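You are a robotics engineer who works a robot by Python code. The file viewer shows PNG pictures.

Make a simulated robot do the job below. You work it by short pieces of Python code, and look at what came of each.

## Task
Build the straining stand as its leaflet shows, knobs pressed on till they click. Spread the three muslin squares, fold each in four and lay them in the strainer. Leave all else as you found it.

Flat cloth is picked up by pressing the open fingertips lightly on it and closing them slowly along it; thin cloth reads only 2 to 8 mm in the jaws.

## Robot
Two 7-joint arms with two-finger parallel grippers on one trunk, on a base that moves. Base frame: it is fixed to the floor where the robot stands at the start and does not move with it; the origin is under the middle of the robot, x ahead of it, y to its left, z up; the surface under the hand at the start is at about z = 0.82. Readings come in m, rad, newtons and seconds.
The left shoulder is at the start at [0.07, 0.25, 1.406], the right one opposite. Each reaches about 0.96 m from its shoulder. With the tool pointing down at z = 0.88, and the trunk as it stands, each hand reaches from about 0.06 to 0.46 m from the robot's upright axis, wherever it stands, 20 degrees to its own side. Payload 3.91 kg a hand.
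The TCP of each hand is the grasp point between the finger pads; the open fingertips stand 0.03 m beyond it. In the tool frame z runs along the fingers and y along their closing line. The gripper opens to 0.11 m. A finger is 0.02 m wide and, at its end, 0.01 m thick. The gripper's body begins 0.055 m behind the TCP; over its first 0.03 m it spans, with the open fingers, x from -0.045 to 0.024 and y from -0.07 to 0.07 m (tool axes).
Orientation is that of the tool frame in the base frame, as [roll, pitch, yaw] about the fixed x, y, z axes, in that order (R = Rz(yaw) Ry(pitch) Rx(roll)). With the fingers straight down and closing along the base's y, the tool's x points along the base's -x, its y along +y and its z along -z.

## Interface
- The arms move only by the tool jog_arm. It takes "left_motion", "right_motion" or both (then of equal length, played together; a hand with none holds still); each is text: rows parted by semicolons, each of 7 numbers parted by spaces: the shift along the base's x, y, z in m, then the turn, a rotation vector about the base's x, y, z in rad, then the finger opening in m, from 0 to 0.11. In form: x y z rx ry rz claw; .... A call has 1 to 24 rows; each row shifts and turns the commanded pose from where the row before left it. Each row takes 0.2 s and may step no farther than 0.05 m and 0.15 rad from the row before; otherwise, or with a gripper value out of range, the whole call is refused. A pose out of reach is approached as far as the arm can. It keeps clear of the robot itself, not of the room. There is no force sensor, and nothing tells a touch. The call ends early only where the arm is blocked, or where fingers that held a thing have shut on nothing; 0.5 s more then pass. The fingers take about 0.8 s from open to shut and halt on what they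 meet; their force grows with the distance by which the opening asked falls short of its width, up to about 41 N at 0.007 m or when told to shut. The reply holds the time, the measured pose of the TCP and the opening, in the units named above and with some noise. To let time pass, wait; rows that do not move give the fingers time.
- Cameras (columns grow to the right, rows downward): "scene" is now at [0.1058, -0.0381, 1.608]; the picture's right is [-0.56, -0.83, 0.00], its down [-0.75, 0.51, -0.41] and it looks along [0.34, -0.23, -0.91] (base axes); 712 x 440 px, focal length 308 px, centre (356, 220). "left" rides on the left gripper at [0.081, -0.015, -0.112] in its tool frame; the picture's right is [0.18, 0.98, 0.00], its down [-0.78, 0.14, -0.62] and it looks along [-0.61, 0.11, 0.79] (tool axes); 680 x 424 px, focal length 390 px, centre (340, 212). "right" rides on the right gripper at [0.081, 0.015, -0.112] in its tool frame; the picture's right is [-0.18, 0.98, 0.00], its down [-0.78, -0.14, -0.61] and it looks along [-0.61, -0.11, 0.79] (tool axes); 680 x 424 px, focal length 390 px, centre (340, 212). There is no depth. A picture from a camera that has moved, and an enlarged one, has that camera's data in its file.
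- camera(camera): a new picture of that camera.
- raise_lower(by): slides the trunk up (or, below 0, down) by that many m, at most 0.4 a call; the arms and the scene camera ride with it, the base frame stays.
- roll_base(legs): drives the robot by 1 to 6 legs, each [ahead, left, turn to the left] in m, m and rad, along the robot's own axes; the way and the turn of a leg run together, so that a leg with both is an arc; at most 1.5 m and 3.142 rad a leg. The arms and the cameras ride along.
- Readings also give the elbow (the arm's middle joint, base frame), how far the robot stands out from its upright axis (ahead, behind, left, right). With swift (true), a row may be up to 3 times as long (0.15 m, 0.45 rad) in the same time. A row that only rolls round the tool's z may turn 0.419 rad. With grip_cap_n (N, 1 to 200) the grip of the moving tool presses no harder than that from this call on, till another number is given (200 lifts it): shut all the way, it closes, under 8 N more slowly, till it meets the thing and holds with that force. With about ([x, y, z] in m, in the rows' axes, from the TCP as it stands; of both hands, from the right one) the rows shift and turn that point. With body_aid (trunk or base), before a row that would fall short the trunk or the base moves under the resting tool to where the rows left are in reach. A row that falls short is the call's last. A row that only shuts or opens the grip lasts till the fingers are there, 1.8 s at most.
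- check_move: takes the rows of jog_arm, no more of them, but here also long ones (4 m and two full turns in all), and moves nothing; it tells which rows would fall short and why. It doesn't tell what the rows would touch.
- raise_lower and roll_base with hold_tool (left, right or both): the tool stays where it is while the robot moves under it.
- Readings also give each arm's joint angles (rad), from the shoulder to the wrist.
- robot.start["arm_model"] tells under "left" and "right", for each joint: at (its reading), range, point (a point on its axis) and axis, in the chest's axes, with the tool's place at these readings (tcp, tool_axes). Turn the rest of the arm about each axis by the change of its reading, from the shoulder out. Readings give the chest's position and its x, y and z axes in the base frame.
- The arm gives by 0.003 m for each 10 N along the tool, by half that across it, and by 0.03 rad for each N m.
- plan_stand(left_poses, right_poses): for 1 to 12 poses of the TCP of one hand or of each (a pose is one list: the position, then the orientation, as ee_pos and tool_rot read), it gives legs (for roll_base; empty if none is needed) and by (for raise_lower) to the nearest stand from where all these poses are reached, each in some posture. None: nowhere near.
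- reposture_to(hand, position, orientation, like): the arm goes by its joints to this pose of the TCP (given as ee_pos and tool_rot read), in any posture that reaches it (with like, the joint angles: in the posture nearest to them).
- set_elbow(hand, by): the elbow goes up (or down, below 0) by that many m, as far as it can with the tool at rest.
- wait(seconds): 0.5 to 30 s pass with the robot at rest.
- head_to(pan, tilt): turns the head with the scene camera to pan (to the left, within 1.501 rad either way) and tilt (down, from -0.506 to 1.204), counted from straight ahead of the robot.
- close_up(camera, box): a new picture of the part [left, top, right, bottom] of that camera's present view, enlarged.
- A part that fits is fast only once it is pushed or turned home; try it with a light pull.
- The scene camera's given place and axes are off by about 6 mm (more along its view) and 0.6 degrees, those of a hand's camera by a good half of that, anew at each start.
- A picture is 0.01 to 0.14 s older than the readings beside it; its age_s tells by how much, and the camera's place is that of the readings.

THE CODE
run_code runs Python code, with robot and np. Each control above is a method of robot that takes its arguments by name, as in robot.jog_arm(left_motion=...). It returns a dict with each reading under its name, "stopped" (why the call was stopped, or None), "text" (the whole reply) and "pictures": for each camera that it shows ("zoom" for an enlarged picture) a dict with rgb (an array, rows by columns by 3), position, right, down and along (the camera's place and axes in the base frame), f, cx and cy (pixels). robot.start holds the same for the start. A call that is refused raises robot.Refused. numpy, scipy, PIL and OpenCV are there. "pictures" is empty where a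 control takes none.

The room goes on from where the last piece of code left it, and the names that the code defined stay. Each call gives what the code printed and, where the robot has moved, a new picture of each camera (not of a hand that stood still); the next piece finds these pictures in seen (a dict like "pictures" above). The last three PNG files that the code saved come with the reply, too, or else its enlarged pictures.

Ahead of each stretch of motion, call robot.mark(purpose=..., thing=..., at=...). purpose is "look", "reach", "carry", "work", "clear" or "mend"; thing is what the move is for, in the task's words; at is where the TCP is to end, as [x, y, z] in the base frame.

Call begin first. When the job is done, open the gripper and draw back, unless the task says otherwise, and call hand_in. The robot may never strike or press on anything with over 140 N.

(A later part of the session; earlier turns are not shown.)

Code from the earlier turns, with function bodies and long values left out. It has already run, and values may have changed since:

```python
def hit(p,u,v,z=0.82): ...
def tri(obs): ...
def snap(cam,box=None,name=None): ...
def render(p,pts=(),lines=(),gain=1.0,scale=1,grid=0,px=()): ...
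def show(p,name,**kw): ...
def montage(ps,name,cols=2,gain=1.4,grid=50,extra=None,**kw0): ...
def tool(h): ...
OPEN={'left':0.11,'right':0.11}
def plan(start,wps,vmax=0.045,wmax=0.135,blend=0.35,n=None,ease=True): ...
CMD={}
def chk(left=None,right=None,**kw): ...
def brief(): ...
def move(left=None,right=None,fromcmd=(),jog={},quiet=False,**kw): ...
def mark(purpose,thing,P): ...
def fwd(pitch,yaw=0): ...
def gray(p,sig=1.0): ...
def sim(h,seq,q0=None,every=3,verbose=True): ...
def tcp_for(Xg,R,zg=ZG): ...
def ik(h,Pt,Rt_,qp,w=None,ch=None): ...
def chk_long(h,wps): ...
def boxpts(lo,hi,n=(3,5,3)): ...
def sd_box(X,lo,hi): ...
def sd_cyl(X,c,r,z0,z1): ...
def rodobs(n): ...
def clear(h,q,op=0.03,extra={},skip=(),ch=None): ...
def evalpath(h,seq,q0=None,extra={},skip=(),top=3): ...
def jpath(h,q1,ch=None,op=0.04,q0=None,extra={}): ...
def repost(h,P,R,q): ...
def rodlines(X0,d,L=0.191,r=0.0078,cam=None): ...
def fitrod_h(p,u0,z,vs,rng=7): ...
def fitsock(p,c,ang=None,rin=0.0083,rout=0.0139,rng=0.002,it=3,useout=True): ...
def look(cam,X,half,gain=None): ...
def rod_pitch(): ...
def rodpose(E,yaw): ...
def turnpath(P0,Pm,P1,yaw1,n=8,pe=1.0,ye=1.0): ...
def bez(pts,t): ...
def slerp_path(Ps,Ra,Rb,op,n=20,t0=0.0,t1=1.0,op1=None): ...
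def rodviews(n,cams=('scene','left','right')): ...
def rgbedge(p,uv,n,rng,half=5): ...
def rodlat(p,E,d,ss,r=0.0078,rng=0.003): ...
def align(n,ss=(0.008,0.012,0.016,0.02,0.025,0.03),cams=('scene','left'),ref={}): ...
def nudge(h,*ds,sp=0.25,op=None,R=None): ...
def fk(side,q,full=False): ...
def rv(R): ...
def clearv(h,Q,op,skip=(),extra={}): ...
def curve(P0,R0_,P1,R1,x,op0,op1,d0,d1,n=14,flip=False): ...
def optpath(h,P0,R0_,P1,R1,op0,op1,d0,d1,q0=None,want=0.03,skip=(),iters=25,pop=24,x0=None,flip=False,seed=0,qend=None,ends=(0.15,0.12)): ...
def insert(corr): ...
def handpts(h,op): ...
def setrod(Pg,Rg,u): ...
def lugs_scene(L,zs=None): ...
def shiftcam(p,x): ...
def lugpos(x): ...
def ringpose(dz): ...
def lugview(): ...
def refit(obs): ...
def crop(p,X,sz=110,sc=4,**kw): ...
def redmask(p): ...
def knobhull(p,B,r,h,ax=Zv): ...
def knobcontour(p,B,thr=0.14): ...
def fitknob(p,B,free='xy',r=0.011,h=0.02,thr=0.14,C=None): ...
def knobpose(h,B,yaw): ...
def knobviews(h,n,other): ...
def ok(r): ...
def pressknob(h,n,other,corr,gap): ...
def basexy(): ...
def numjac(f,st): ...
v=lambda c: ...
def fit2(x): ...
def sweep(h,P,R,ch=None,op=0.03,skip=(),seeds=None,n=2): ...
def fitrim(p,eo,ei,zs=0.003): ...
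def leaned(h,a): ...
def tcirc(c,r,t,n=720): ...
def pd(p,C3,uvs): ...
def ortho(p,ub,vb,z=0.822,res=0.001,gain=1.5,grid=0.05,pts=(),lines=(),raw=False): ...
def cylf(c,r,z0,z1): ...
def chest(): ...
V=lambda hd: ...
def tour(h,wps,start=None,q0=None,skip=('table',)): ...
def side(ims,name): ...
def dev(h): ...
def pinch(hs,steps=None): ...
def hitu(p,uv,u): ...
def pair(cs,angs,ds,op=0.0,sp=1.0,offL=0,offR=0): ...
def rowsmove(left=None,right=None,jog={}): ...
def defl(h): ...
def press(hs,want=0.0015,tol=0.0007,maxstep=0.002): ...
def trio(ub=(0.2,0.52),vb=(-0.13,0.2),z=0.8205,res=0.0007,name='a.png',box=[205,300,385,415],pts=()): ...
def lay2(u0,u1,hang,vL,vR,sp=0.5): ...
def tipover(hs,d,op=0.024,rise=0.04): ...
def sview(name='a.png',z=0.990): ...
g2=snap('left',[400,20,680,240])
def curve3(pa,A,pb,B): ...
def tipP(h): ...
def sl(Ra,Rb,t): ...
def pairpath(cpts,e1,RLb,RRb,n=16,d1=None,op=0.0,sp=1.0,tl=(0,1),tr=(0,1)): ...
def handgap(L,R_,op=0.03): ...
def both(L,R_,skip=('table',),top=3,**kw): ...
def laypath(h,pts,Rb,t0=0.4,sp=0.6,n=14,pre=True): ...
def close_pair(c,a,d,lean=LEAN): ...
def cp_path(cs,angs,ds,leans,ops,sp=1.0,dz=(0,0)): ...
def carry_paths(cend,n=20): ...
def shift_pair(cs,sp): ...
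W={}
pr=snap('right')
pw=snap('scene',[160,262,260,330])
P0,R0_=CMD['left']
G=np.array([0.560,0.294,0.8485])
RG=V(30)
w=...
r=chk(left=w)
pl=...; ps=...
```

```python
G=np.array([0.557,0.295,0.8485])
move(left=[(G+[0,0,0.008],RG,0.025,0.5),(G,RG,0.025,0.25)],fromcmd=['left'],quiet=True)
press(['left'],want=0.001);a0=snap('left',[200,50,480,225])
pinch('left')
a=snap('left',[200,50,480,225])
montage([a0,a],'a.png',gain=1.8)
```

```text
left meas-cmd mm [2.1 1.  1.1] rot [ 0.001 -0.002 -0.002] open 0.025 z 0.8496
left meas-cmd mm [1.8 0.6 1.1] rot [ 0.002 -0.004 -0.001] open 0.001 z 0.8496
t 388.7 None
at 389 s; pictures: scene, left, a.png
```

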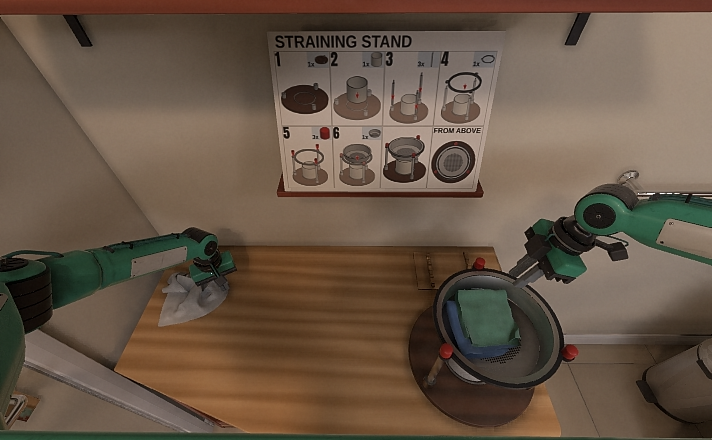

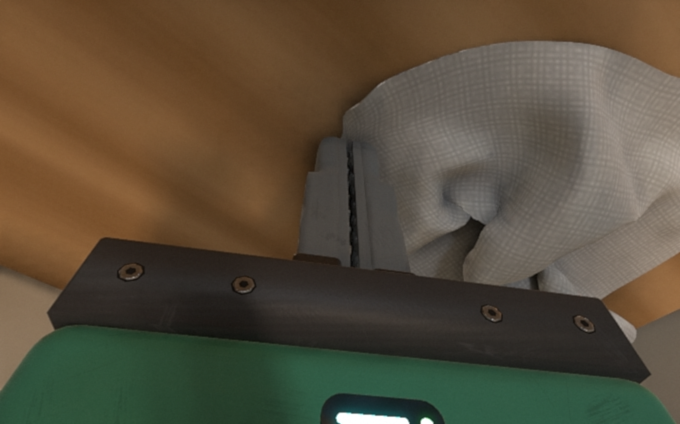

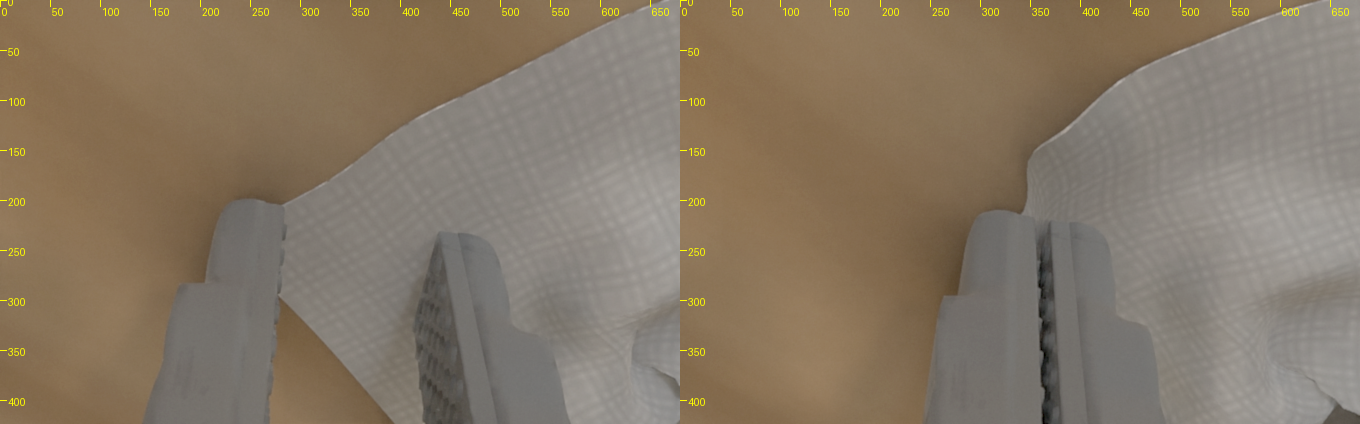

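```python
P0,R0_=CMD['left']
mark('work','white muslin square',P0+[0,0,0.04])
move(left=[(P0+[0,0,0.012],R0_,0,0.3),(P0+[-0.005,0.005,0.035],R0_,0,0.4)],fromcmd=['left'],quiet=True);dev('left')
a=snap('left',[200,50,480,225]);b=look('scene',P0,0.05)
montage([a,b],'a.png',gain=1.8)
```

```text
left meas-cmd mm [ 2.1  1.3 -0.6] rot [ 0.001 -0.003 -0.001] open 0.0005 z 0.8829
at 390 s; pictures: scene, left, a.png
```

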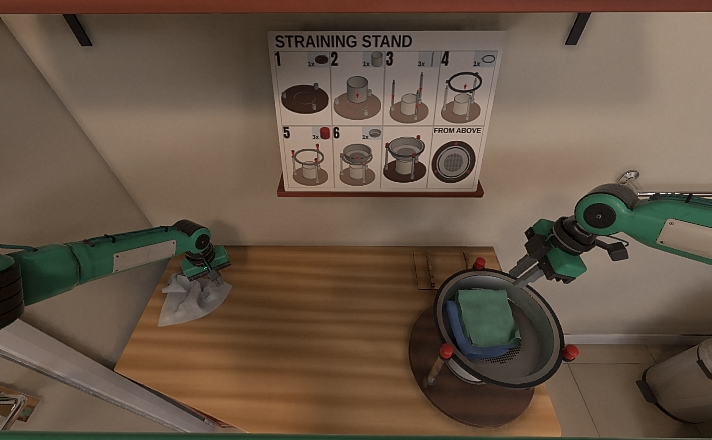

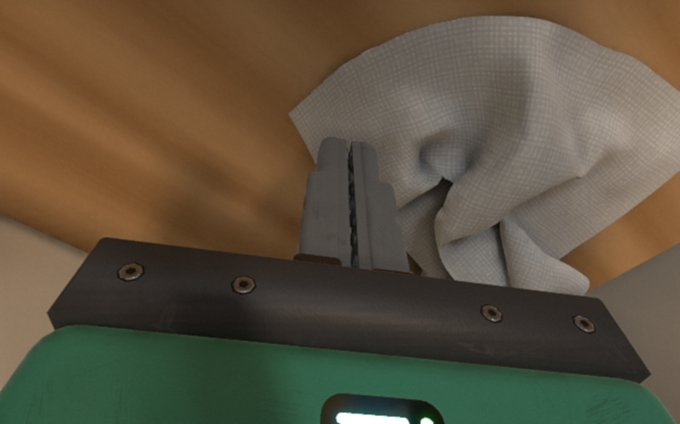

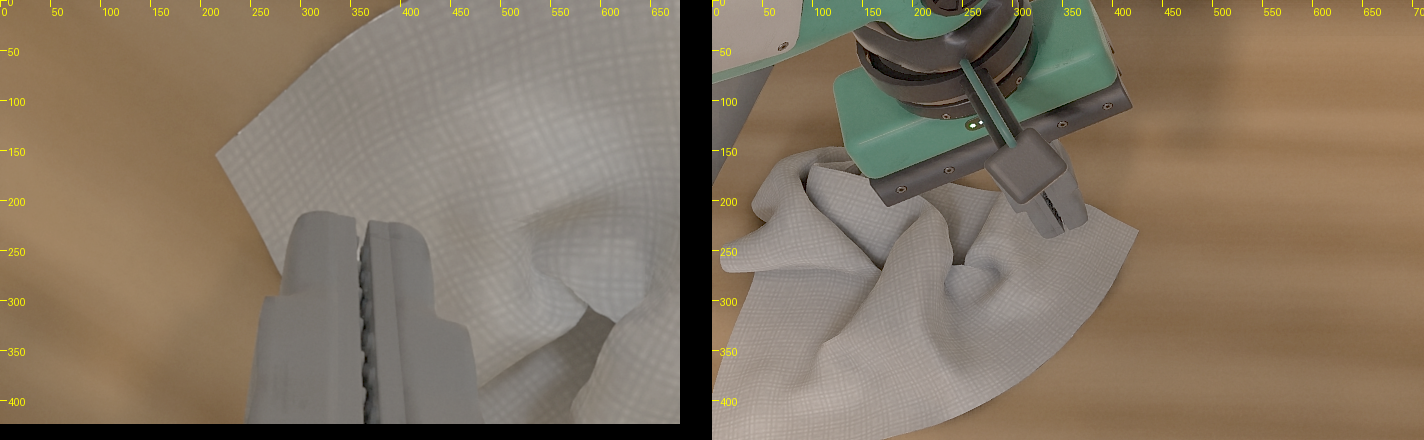

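```python
tipw=hit(a,216,155,0.8205);print(tipw)
n_=np.array([-0.5,0.866,0]);G=tipw+n_*(0.013+0.018)+[-0.0012,-0.0008,0];G[2]=0.848;print(G)
mark('mend','white muslin square',G)
move(left=[(G+[0,0,0.028],RG,0.036,0.6),(G+[0,0,0.01],RG,0.036,0.5),(G,RG,0.036,0.25)],fromcmd=['left'],quiet=True)
press(['left'],want=0.0012);a0=snap('left',[200,50,480,225])
pinch('left')
a=snap('left',[200,50,480,225])
montage([a0,a],'a.png',gain=1.8)
```

```text
[0.5661 0.277  0.8205]
[0.5494 0.3031 0.848 ]
left meas-cmd mm [1.8 0.9 1.4] rot [ 0.001 -0.003 -0.   ] open 0.0355 z 0.8494
left meas-cmd mm [2.4 0.8 1.5] rot [-0.004 -0.005 -0.005] open 0.0022 z 0.8495
t 397.6 None
at 398 s; pictures: scene, left, a.png
```

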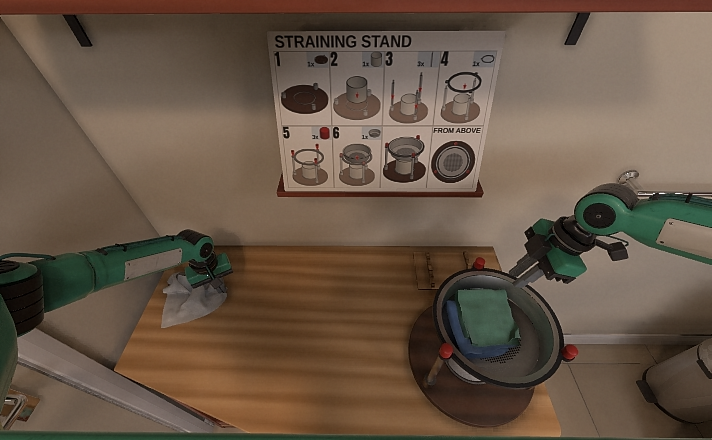

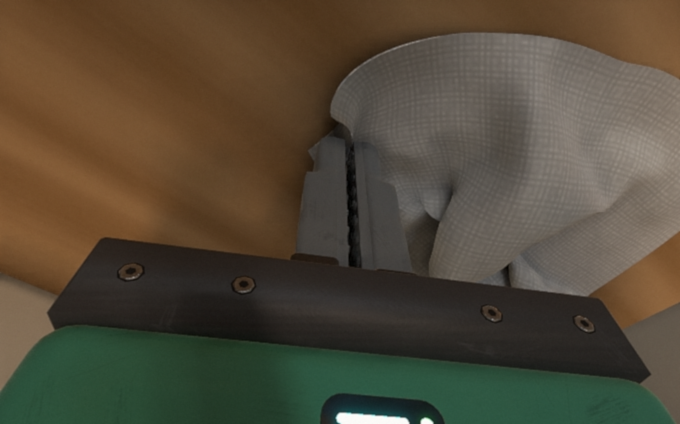

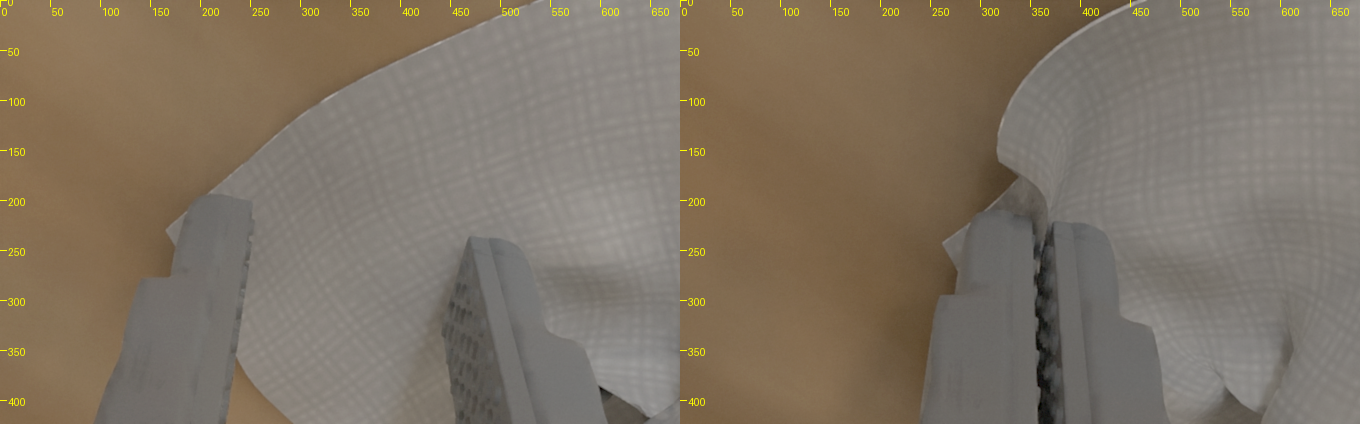

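```python
P0,R0_=CMD['left'];P1=np.array([0.41,0.085,1.255])
w=[(P0+[0,0,0.015],R0_,0,0.4)]+slerp_path([P0+[0,0,0.015],P0+[0,0.0,0.16],np.array([0.48,0.15,1.2]),P1],R0_,V(30),0.0,t0=0.3)
evalpath('left',plan((P0,R0_,0.0),w),top=4,skip=('table',))
r=chk(left=w)
if ok(r):
    mark('work','white muslin square',P1)
    move(left=w,fromcmd=['left'],vmax=0.034,quiet=True);dev('left')
    H1=look('scene',[0.42,0.07,1.08],0.13);pl=snap('left');pz=snap('left',[200,0,520,200])
    montage([H1,pz],'a.png',gain=1.6)
```

```text
rows 13 err 0.000 jmargin [1.34 1.17 0.82 0.36 1.24 0.42 1.22] qend [ 1.62  0.9  -1.57  2.15  1.62 -1.59  1.78] elb [0.28 0.43 1.44] [(('upper', 'lwall'), 0.031), (('fore', 'lwall'), 0.045), (('fore', 'shelf'), 0.046), (('wrist', 'shelf'), 0.047)]
13 rows: every row is in reach
left meas-cmd mm [ 1.3  1.  -1.5] rot [-0.005 -0.002 -0.006] open 0.0022 z 1.2535
at 404 s; pictures: scene, left, a.png
```

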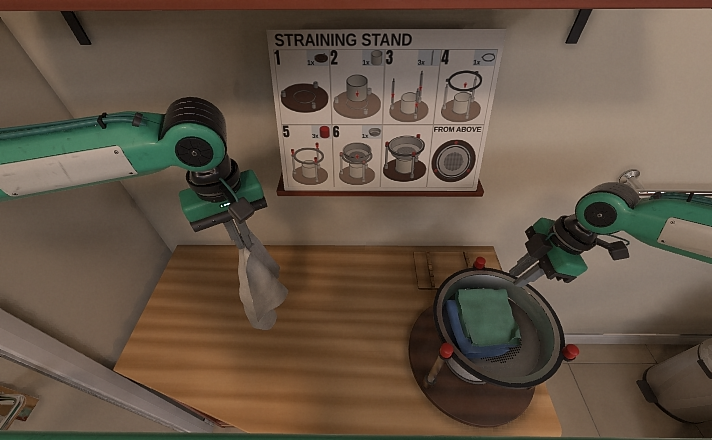

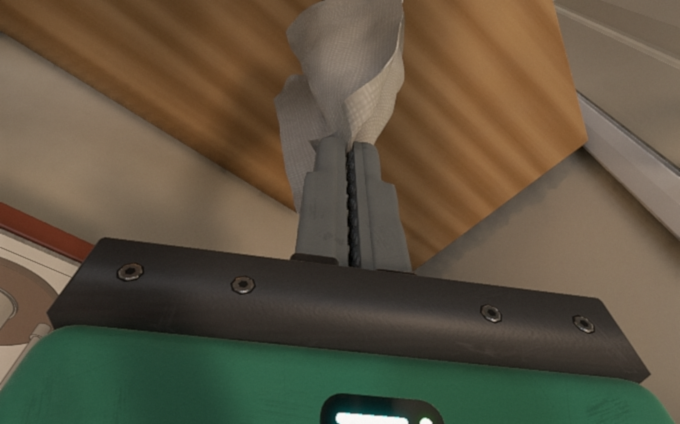

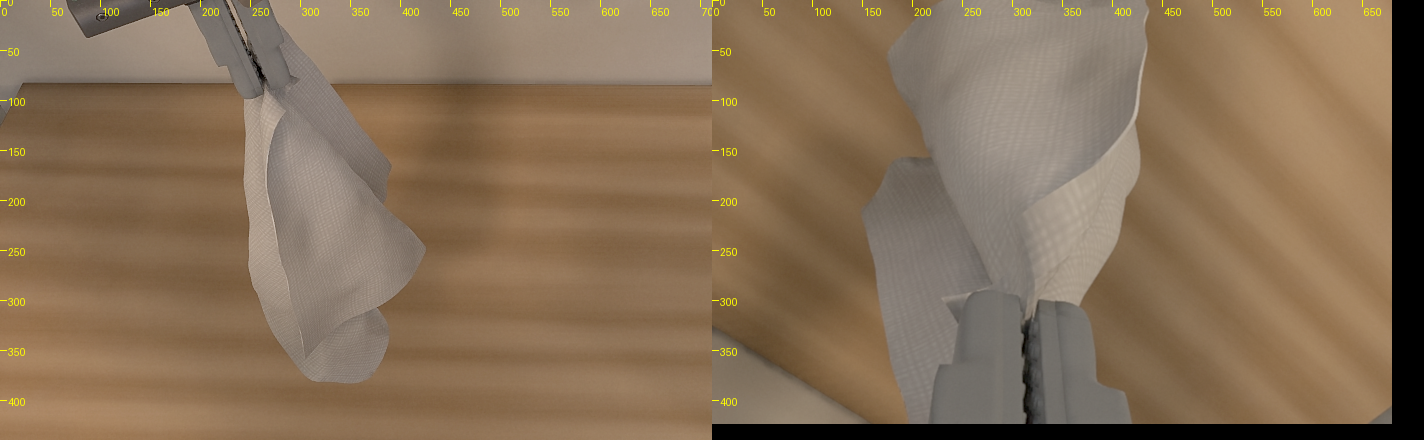

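```python
brief();dev('left')
H1=look('scene',[0.42,0.07,1.08],0.13);pz=snap('left',[200,0,520,200])
a=snap('scene',[225,245,325,335]);b=snap('left',[250,40,370,190])
montage([H1,pz,a,b],'a.png',gain=1.5)
print('near corner',tri([(H1,(305,360)),(pz,(436,5))]))
print('far corner',tri([(H1,(391,165)),(pz,(150,213))]))
print('far 2',tri([(H1,(385,200)),(pz,(180,160))]))
print('bulge',tri([(H1,(426,250)),(pz,(175,55))]))
```

```text
left [0.4114 0.0859 1.2536] z [ 0.002  -0.0052 -1.    ] x [-0.8689 -0.495   0.0008] open 0.0022 q [1.639, 0.908, -1.581, 2.161, 1.628, -1.578, 1.77] elb [0.2722 0.4318 1.4401]
right [ 0.4231 -0.4561  1.1263] z [-0.0057  0.3092 -0.951 ] x [-0.002  -0.951  -0.3092] open 0.0161 q [1.503, 1.269, -1.808, 2.014, 1.672, -1.1, -0.894] elb [ 0.1494 -0.7476  1.4081]
left meas-cmd mm [ 1.4  0.9 -1.4] rot [-0.005 -0.002 -0.006] open 0.0022 z 1.2536
near corner (array([0.361 , 0.1045, 1.018 ]), [array([-5.7,  1. ]), array([-7.7, -3.6])])
far corner (array([0.4871, 0.0678, 1.0391]), [array([ 1.3, -1. ]), array([ 2.6, -0.1])])
far 2 (array([0.4606, 0.0658, 1.0396]), [array([ 2.8, -1.9]), array([5.4, 0.2])])
bulge (array([0.438 , 0.0418, 1.0144]), [array([-0., -0.]), array([0.1, 0.1])])
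at 406 s; pictures: a.png
```

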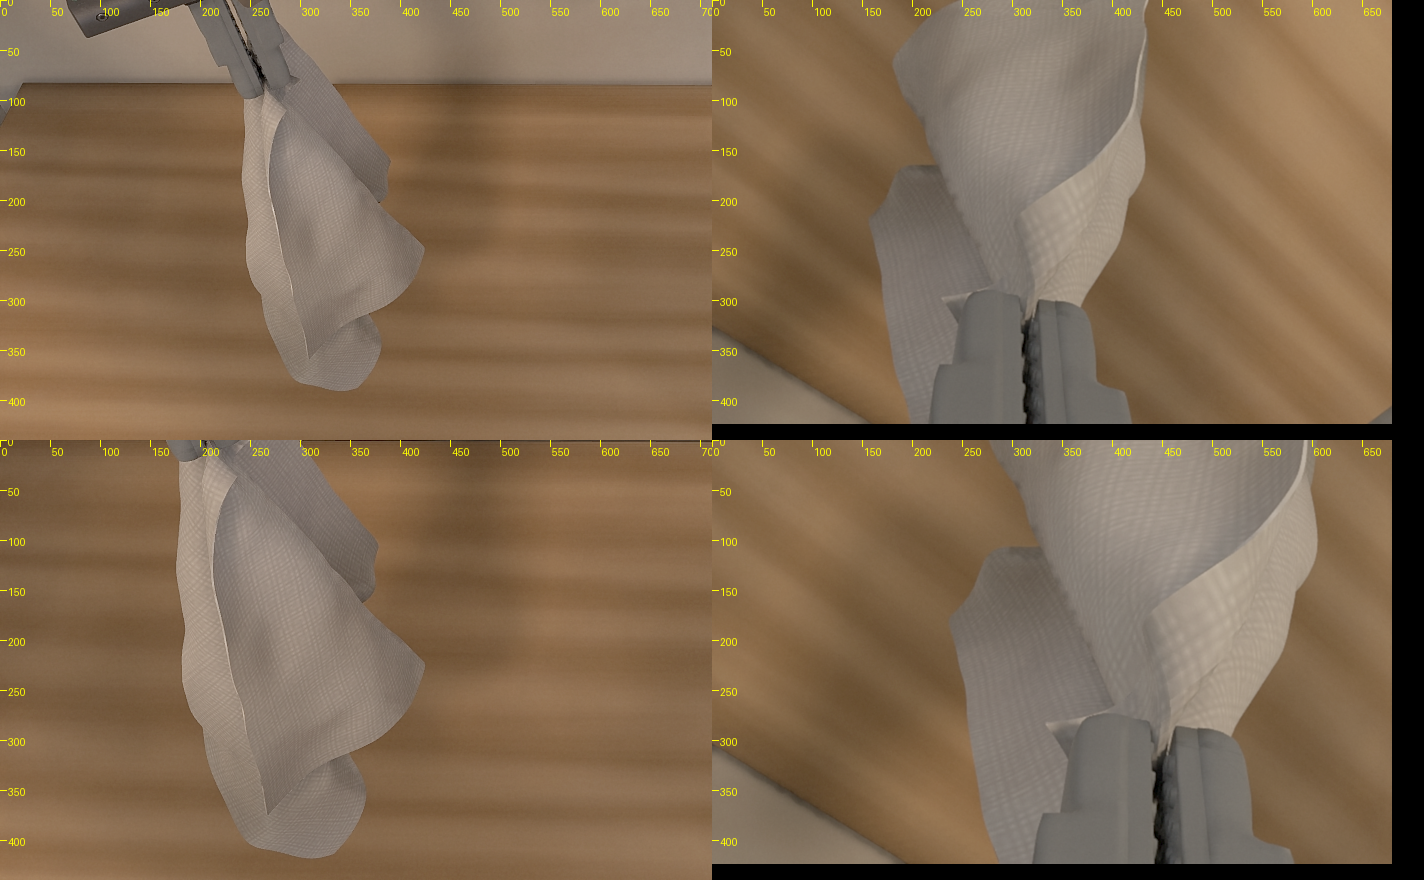

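```python
PL,RL=CMD['left'];PR,RR_=CMD['right']
TL=np.array([0.435,0.10,1.255]);tip=TL+[-0.018,-0.076,-0.215];RT_=fwd(62,90);TR=tip-0.08*RT_[:,2]+[0,0,0.01]
R_=slerp_path([PR,PR+[0,0.03,0.09],np.array([0.42,-0.17,1.22]),TR+[0,-0.05,0.05],TR],RR_,RT_,0.016,op1=0.036,t0=0.15,t1=0.95)
L=slerp_path([PL,TL],RL,V(-60),0.0,t1=0.8)
q=both(L,R_,top=4,wmax=0.12)
RG=fwd(72,90);G=tip+[0,0.017,0.008]-0.03*RG[:,2]
print('next');evalpath('right',plan((TR,RT_,0.04),[(G,RG,0.04),(np.array([0.44,-0.07,1.09]),fwd(30,90),0),(np.array([0.465,-0.095,1.13]),V(90),0)]),q0=q['right'],top=4)
r=chk(left=L,right=R_,wmax=0.12);print(TR)
```

```text
rows 15 err 0.000 jmargin [1.33 1.3  0.98 0.36 1.23 0.41 1.29] qend [ 1.62  0.91 -1.56  2.08  1.62 -1.6   0.13] elb [0.27 0.43 1.43] [(('fore', 'shelf'), 0.038), (('wrist', 'shelf'), 0.039), (('upper', 'lwall'), 0.055), (('fore', 'lwall'), 0.069)]
   rows 15 err 0.000 jmargin [1.4  0.95 0.77 0.4  1.11 0.86 2.13] qend [ 1.11  0.55 -1.67  1.84  1.67 -0.34 -0.65] elb [ 0.33 -0.56  1.26] [(('cam', 'ring'), 0.057), (('cam', 'strainer'), 0.058), (('fing', 'strainer'), 0.071), (('fing', 'r1'), 0.076)]
hand gap 0.17
next
   rows 12 err 0.000 jmargin [1.25 0.59 0.55 0.69 0.98 0.86 1.96] qend [ 1.72  0.19 -2.01  1.7   1.67 -1.14 -0.12] elb [ 0.41 -0.43  1.47] [(('upper', 'shelf'), 0.011), (('fore', 'shelf'), 0.025), (('fore', 'strainer'), 0.049), (('fore', 'ring'), 0.05)]
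15 rows: every row is in reach
[ 0.417  -0.0466  1.0876]
at 406 s; pictures: scene
```

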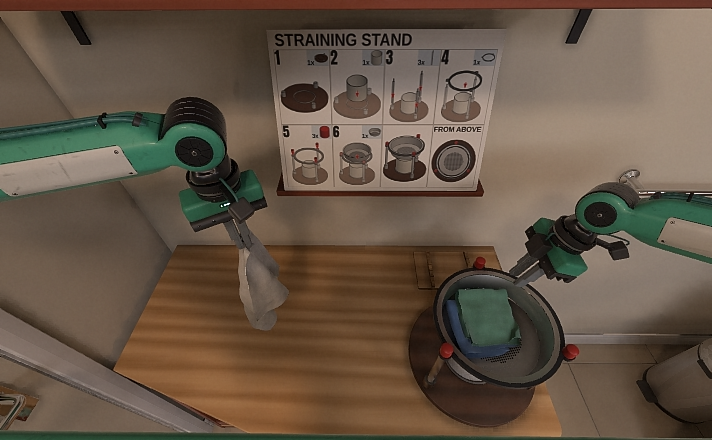

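```python
mark('reach','white muslin square',TR)
move(left=L,right=R_,fromcmd=['left','right'],wmax=0.12)
import time
time.sleep(2)
pl=snap('left',[200,0,520,200]);pr=snap('right');ps=look('scene',[0.43,0.06,1.08],0.13)
montage([pl,pr,ps],'a.png',gain=1.6)
```

```text
15 rows, t 410.4
left [0.4361 0.1007 1.2538] z [-0.0036 -0.0048 -1.    ] x [-0.502   0.8649 -0.0023] open 0.0022 q [1.609, 0.913, -1.553, 2.087, 1.616, -1.599, 0.129] elb [0.2704 0.4333 1.435 ]
right [ 0.4184 -0.0466  1.0867] z [-0.0067  0.8817 -0.4717] x [-0.0018 -0.4717 -0.8817] open 0.035 q [1.107, 0.552, -1.676, 1.845, 1.663, -0.339, -0.648] elb [ 0.3258 -0.5633  1.266 ]
at 413 s; pictures: scene, right, left, a.png
```

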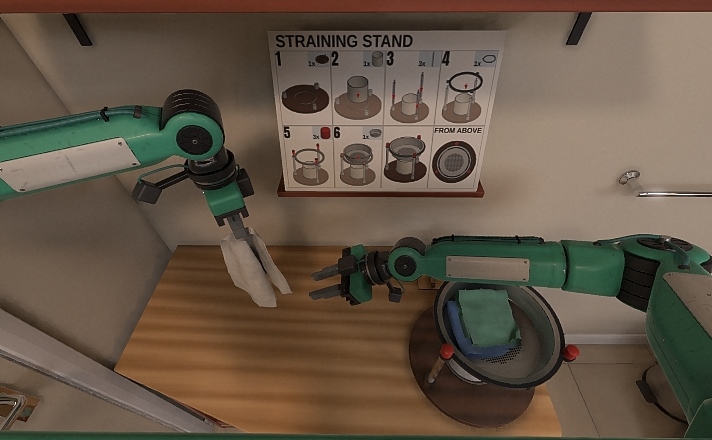

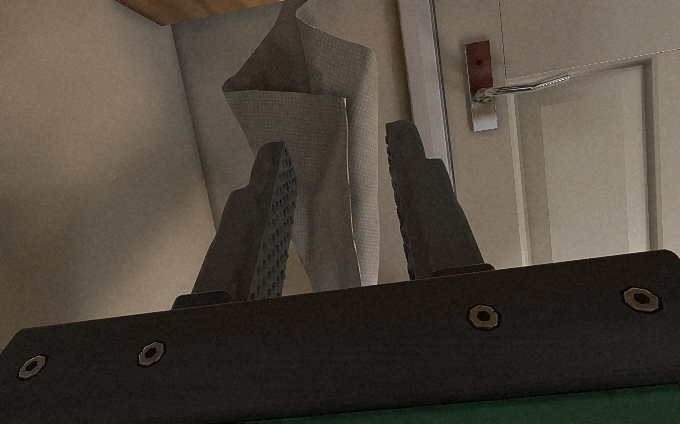

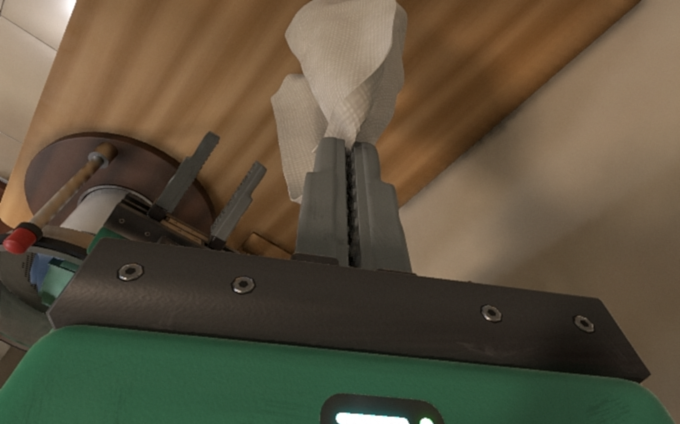

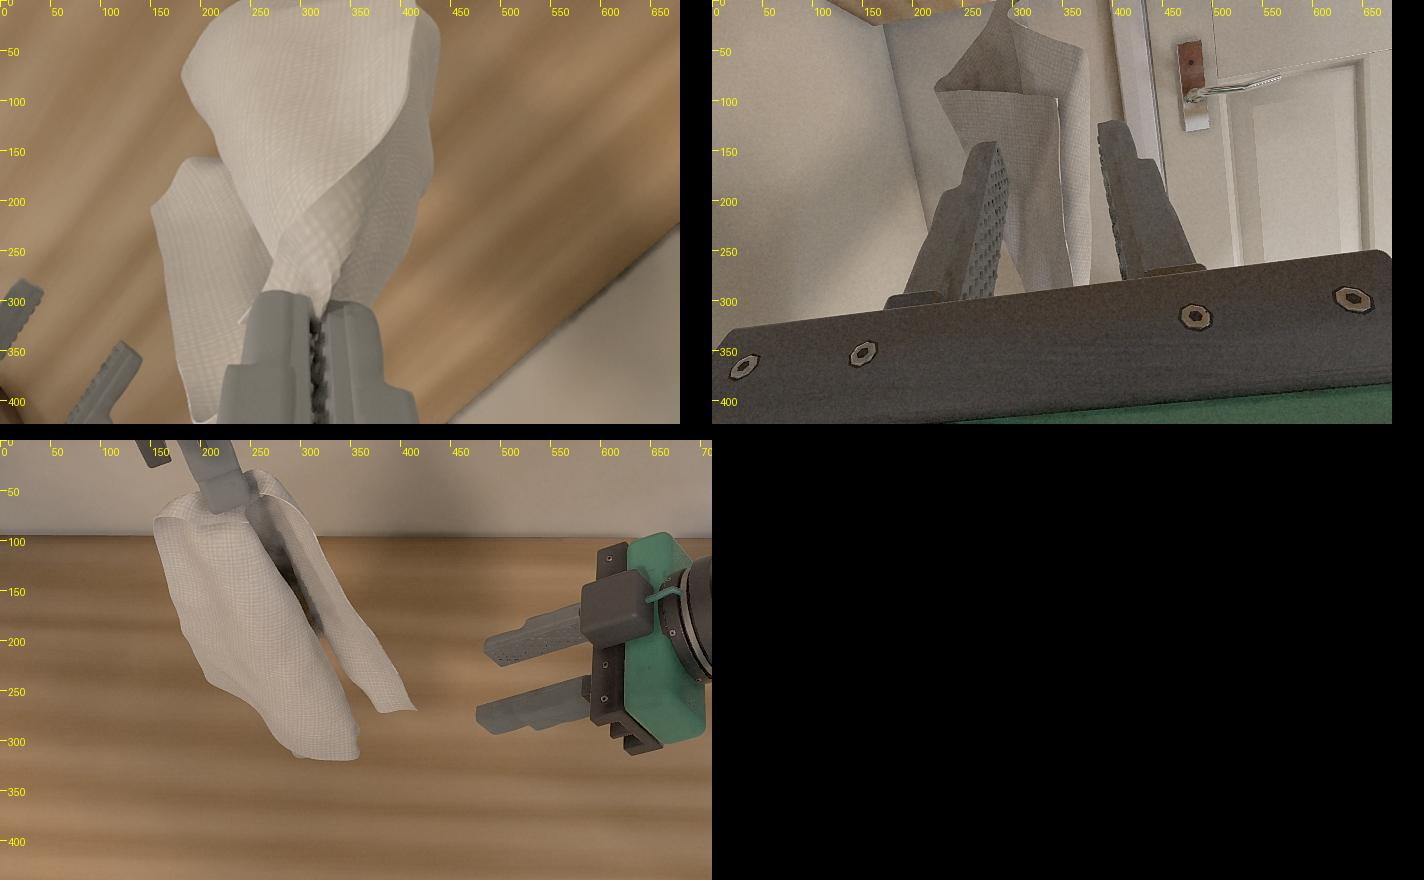

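```python
pl=snap('left',[200,0,520,200]);pr=snap('right');ps=look('scene',[0.43,0.06,1.08],0.13)
X,e=tri([(pl,(151,209)),(pr,(345,99)),(ps,(416,269))]);print(X,e,np.linalg.norm(X-tool('left')[0]+[0,0,0.03]))
print(tri([(pr,(345,99)),(ps,(416,269))]))
for e,Xe in curve3(pr,[(347,120),(348,150),(350,190),(353,240),(360,283)],ps,[(416,269),(398,232),(372,192),(345,157),(322,115),(300,75)]): print(round(e,1),Xe.round(4))
print('bend',tri([(pl,(185,160)),(ps,(380,272))]))
montage([snap('right',[280,60,440,160]),look('scene',X+[0,0,0.02],0.04),snap('left',[250,50,350,130])],'a.png',gain=1.8)
```

```text
[0.4162 0.028  1.0475] [array([-1.5,  0.2]), array([-1.6,  0.2]), array([-0.8,  0.5])] 0.19171372115446364
(array([0.4158, 0.0274, 1.0479]), [array([-0.8,  0.7]), array([-0. ,  0.8])])
0.1 [0.4161 0.0282 1.0574]
0.4 [0.4181 0.0306 1.0716]
0.4 [0.4206 0.0348 1.092 ]
0.0 [0.4242 0.0426 1.1204]
0.3 [0.425  0.0503 1.1483]
bend (array([0.4168, 0.0508, 1.042 ]), [array([0.5, 1.7]), array([-0.7,  0.8])])
at 413 s; pictures: a.png
```

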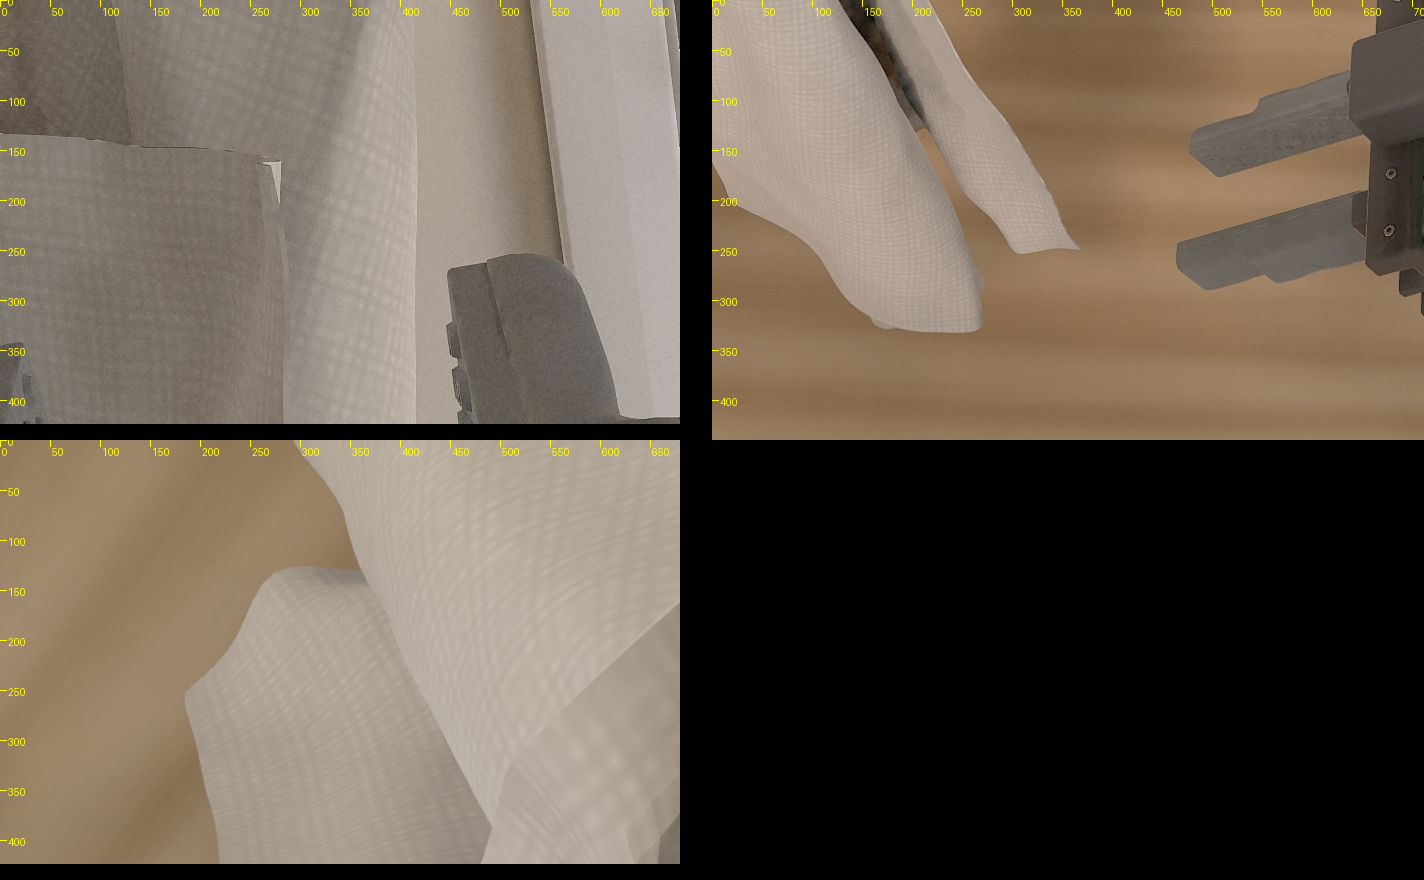

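```python
RG=fwd(72,90);G=np.array([0.4158,0.0455,1.0575])-0.03*RG[:,2]
w=[(G-0.03*RG[:,2],RG,0.026,0.6),(G,RG,0.026,0.4)]
evalpath('right',plan((*CMD['right'],OPEN['right']),w),top=3)
mark('reach','white muslin square',G)
move(right=w,fromcmd=['right'],quiet=True);dev('right')
a0=snap('right',[220,50,460,200]);b0=snap('left',[220,40,400,160])
P,R=CMD['right']
rowsmove(right=[(P,R,0.013),(P,R,0.0)]);dev('right')
print(np.linalg.norm(tipP('left')-tipP('right')))
a=snap('right',[220,50,460,200]);b=snap('left',[220,40,400,160])
montage([a0,b0,a,b],'a.png',gain=1.8)
```

```text
rows 5 err 0.000 jmargin [1.91 0.82 0.93 0.69 0.97 1.67 1.97] qend [ 0.88  0.41 -1.51  1.69  1.87 -0.31 -1.02] elb [ 0.3  -0.51  1.19] [(('fore', 'strainer'), 0.057), (('fore', 'ring'), 0.059), (('fore', 'r2'), 0.063)]
right meas-cmd mm [ 0.8  0.5 -0.5] rot [-0.002  0.005  0.002] open 0.0254 z 1.0663
t 415.4
right meas-cmd mm [ 0.6 -0.  -1.2] rot [0.001 0.002 0.004] open 0.0017 z 1.0656
0.17718673765268075
at 416 s; pictures: scene, right, a.png
```

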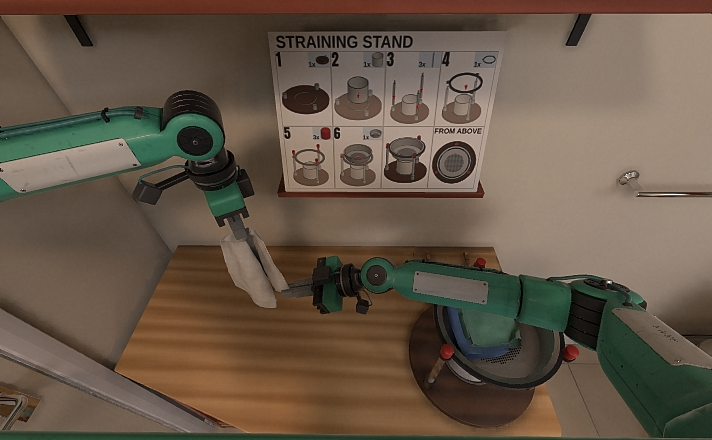

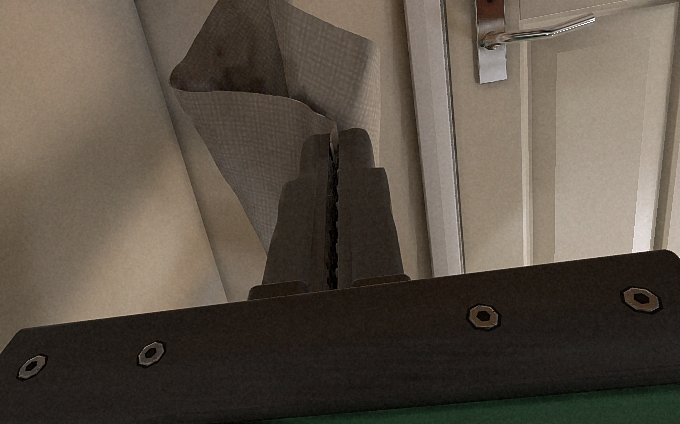

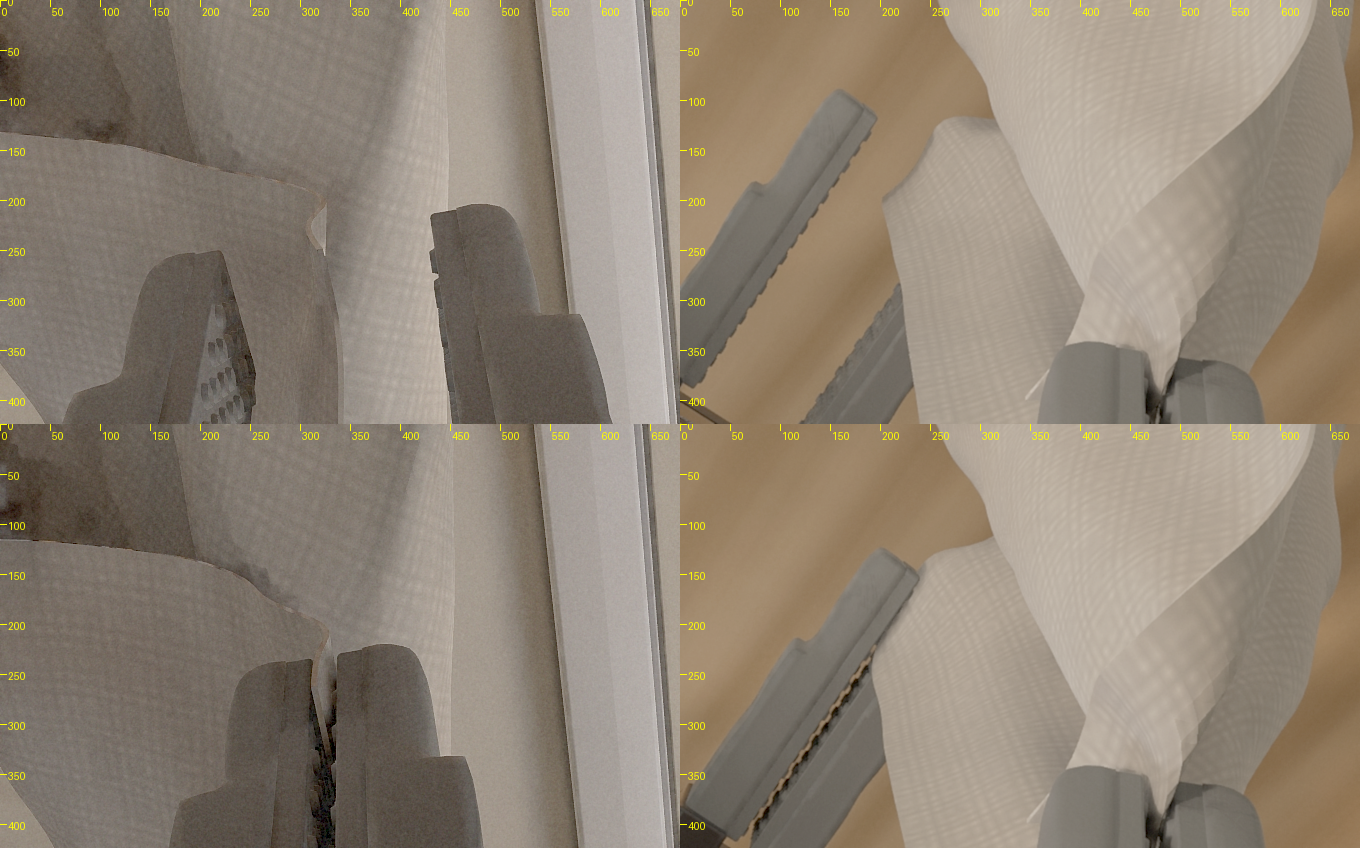

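```python
L,R_=pairpath([np.array([0.44,0.03,1.10]),np.array([0.47,0.008,1.068])],[0,0.186,0],fwd(8,-90),V(90))
q=both(L,R_,top=4)
```

```text
rows 11 err 0.000 jmargin [1.37 1.3  0.91 0.43 1.27 0.42 2.45] qend [ 1.35  0.9  -1.66  1.91  1.42 -1.25 -0.55] elb [0.27 0.43 1.36] [(('upper', 'lwall'), 0.044), (('fore', 'shelf'), 0.045), (('wrist', 'shelf'), 0.046), (('fore', 'lwall'), 0.058)]
   rows 11 err 0.000 jmargin [1.34 0.57 0.56 0.71 1.08 0.87 2.13] qend [ 1.63  0.17 -2.01  1.64  1.6  -1.14 -0.12] elb [ 0.41 -0.42  1.44] [(('upper', 'shelf'), 0.035), (('fore', 'shelf'), 0.049), (('body', 'ledge'), 0.058), (('wrist', 'ledge'), 0.069)]
hand gap 0.106
at 416 s; pictures: none, as the robot has not moved
```

```python
mark('work','white muslin square',R_[-1][0])
move(left=L,right=R_,fromcmd=['left','right'],quiet=True,wmax=0.1,vmax=0.035);dev('left');dev('right')
time.sleep(1.5)
H6=look('scene',[0.47,0.008,0.97],0.15);pr=snap('right');pl=snap('left')
show(H6,'a.png',gain=1.6,scale=1.5,grid=50)
```

```text
left meas-cmd mm [ 0.9  1.7 -1.5] rot [-0.008 -0.002 -0.002] open 0.0022 z 1.0962
right meas-cmd mm [ 0.6  0.9 -0.1] rot [ 0.     0.006 -0.002] open 0.0017 z 1.0979
at 420 s; pictures: scene, right, left, a.png
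```

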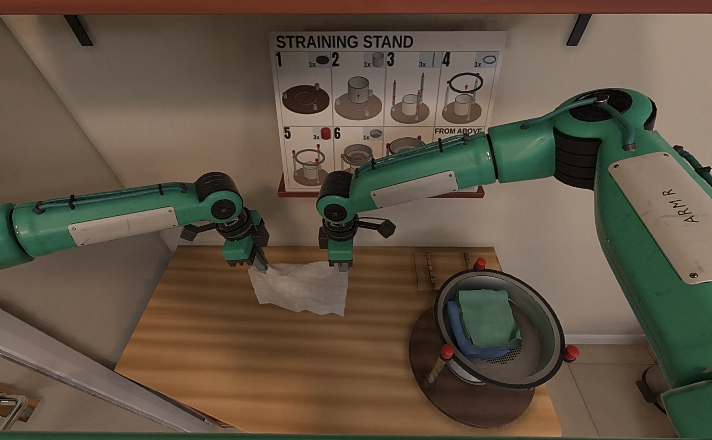

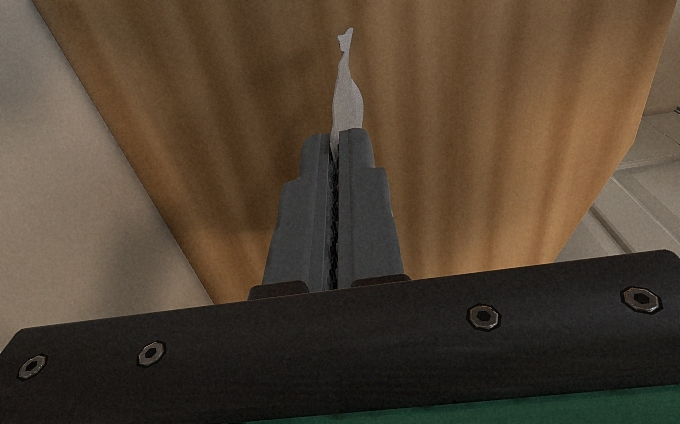

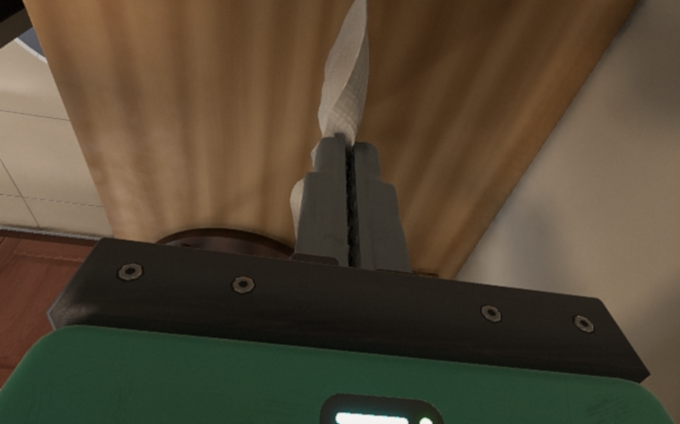

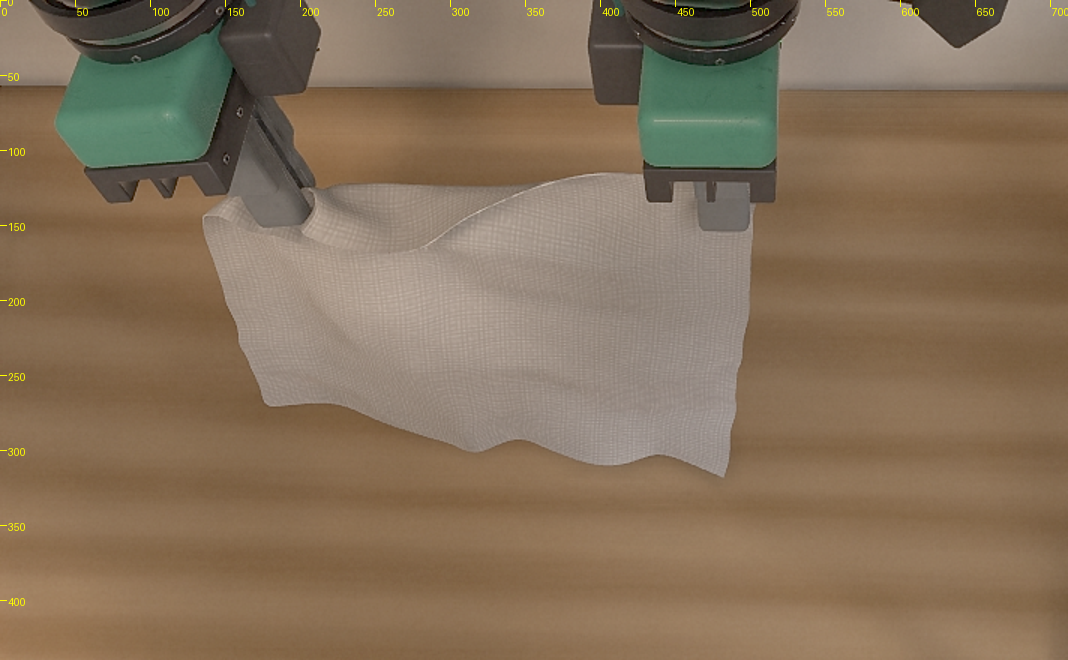

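```python
L=laypath('left',[(0.497,0.106,1.052),(0.268,0.114,0.838)],V(-130))
R_=laypath('right',[(0.497,-0.08,1.06),(0.252,-0.076,0.8295)],V(90))
both(L,R_)
mark('work','white muslin square',R_[-1][0])
move(left=L,right=R_,fromcmd=['left','right'],quiet=True);dev('left');dev('right')
pl,ps,pr=trio()
montage([snap('left',[240,50,460,187]),look('scene',tipP('left'),0.05)],'b.png',gain=1.8)
```

```text
rows 16 err 0.000 jmargin [1.62 1.25 0.53 0.5  1.43 0.76 2.24] qend [ 0.98  0.85 -2.03  2.01  0.71 -1.03 -0.76] elb [0.24 0.42 1.26] [(('body', 'ledge'), 0.049), (('upper', 'lwall'), 0.049), (('fore', 'lwall'), 0.063)]
   rows 16 err 0.000 jmargin [1.34 0.39 0.26 0.79 1.24 0.86 2.51] qend [ 1.19 -0.01 -2.3   1.72  0.98 -0.98  0.49] elb [ 0.38 -0.35  1.26] [(('upper', 'shelf'), 0.036), (('body', 'ledge'), 0.039), (('wrist', 'ledge'), 0.049)]
hand gap 0.091
left meas-cmd mm [ 0.6  1.2 -0.8] rot [-0.006  0.006 -0.004] open 0.0022 z 0.8672
right meas-cmd mm [ 1.2 -0.  -0.7] rot [ 0.     0.006 -0.003] open 0.0017 z 0.8588
at 424 s; pictures: scene, right, left, a.png, b.png
```

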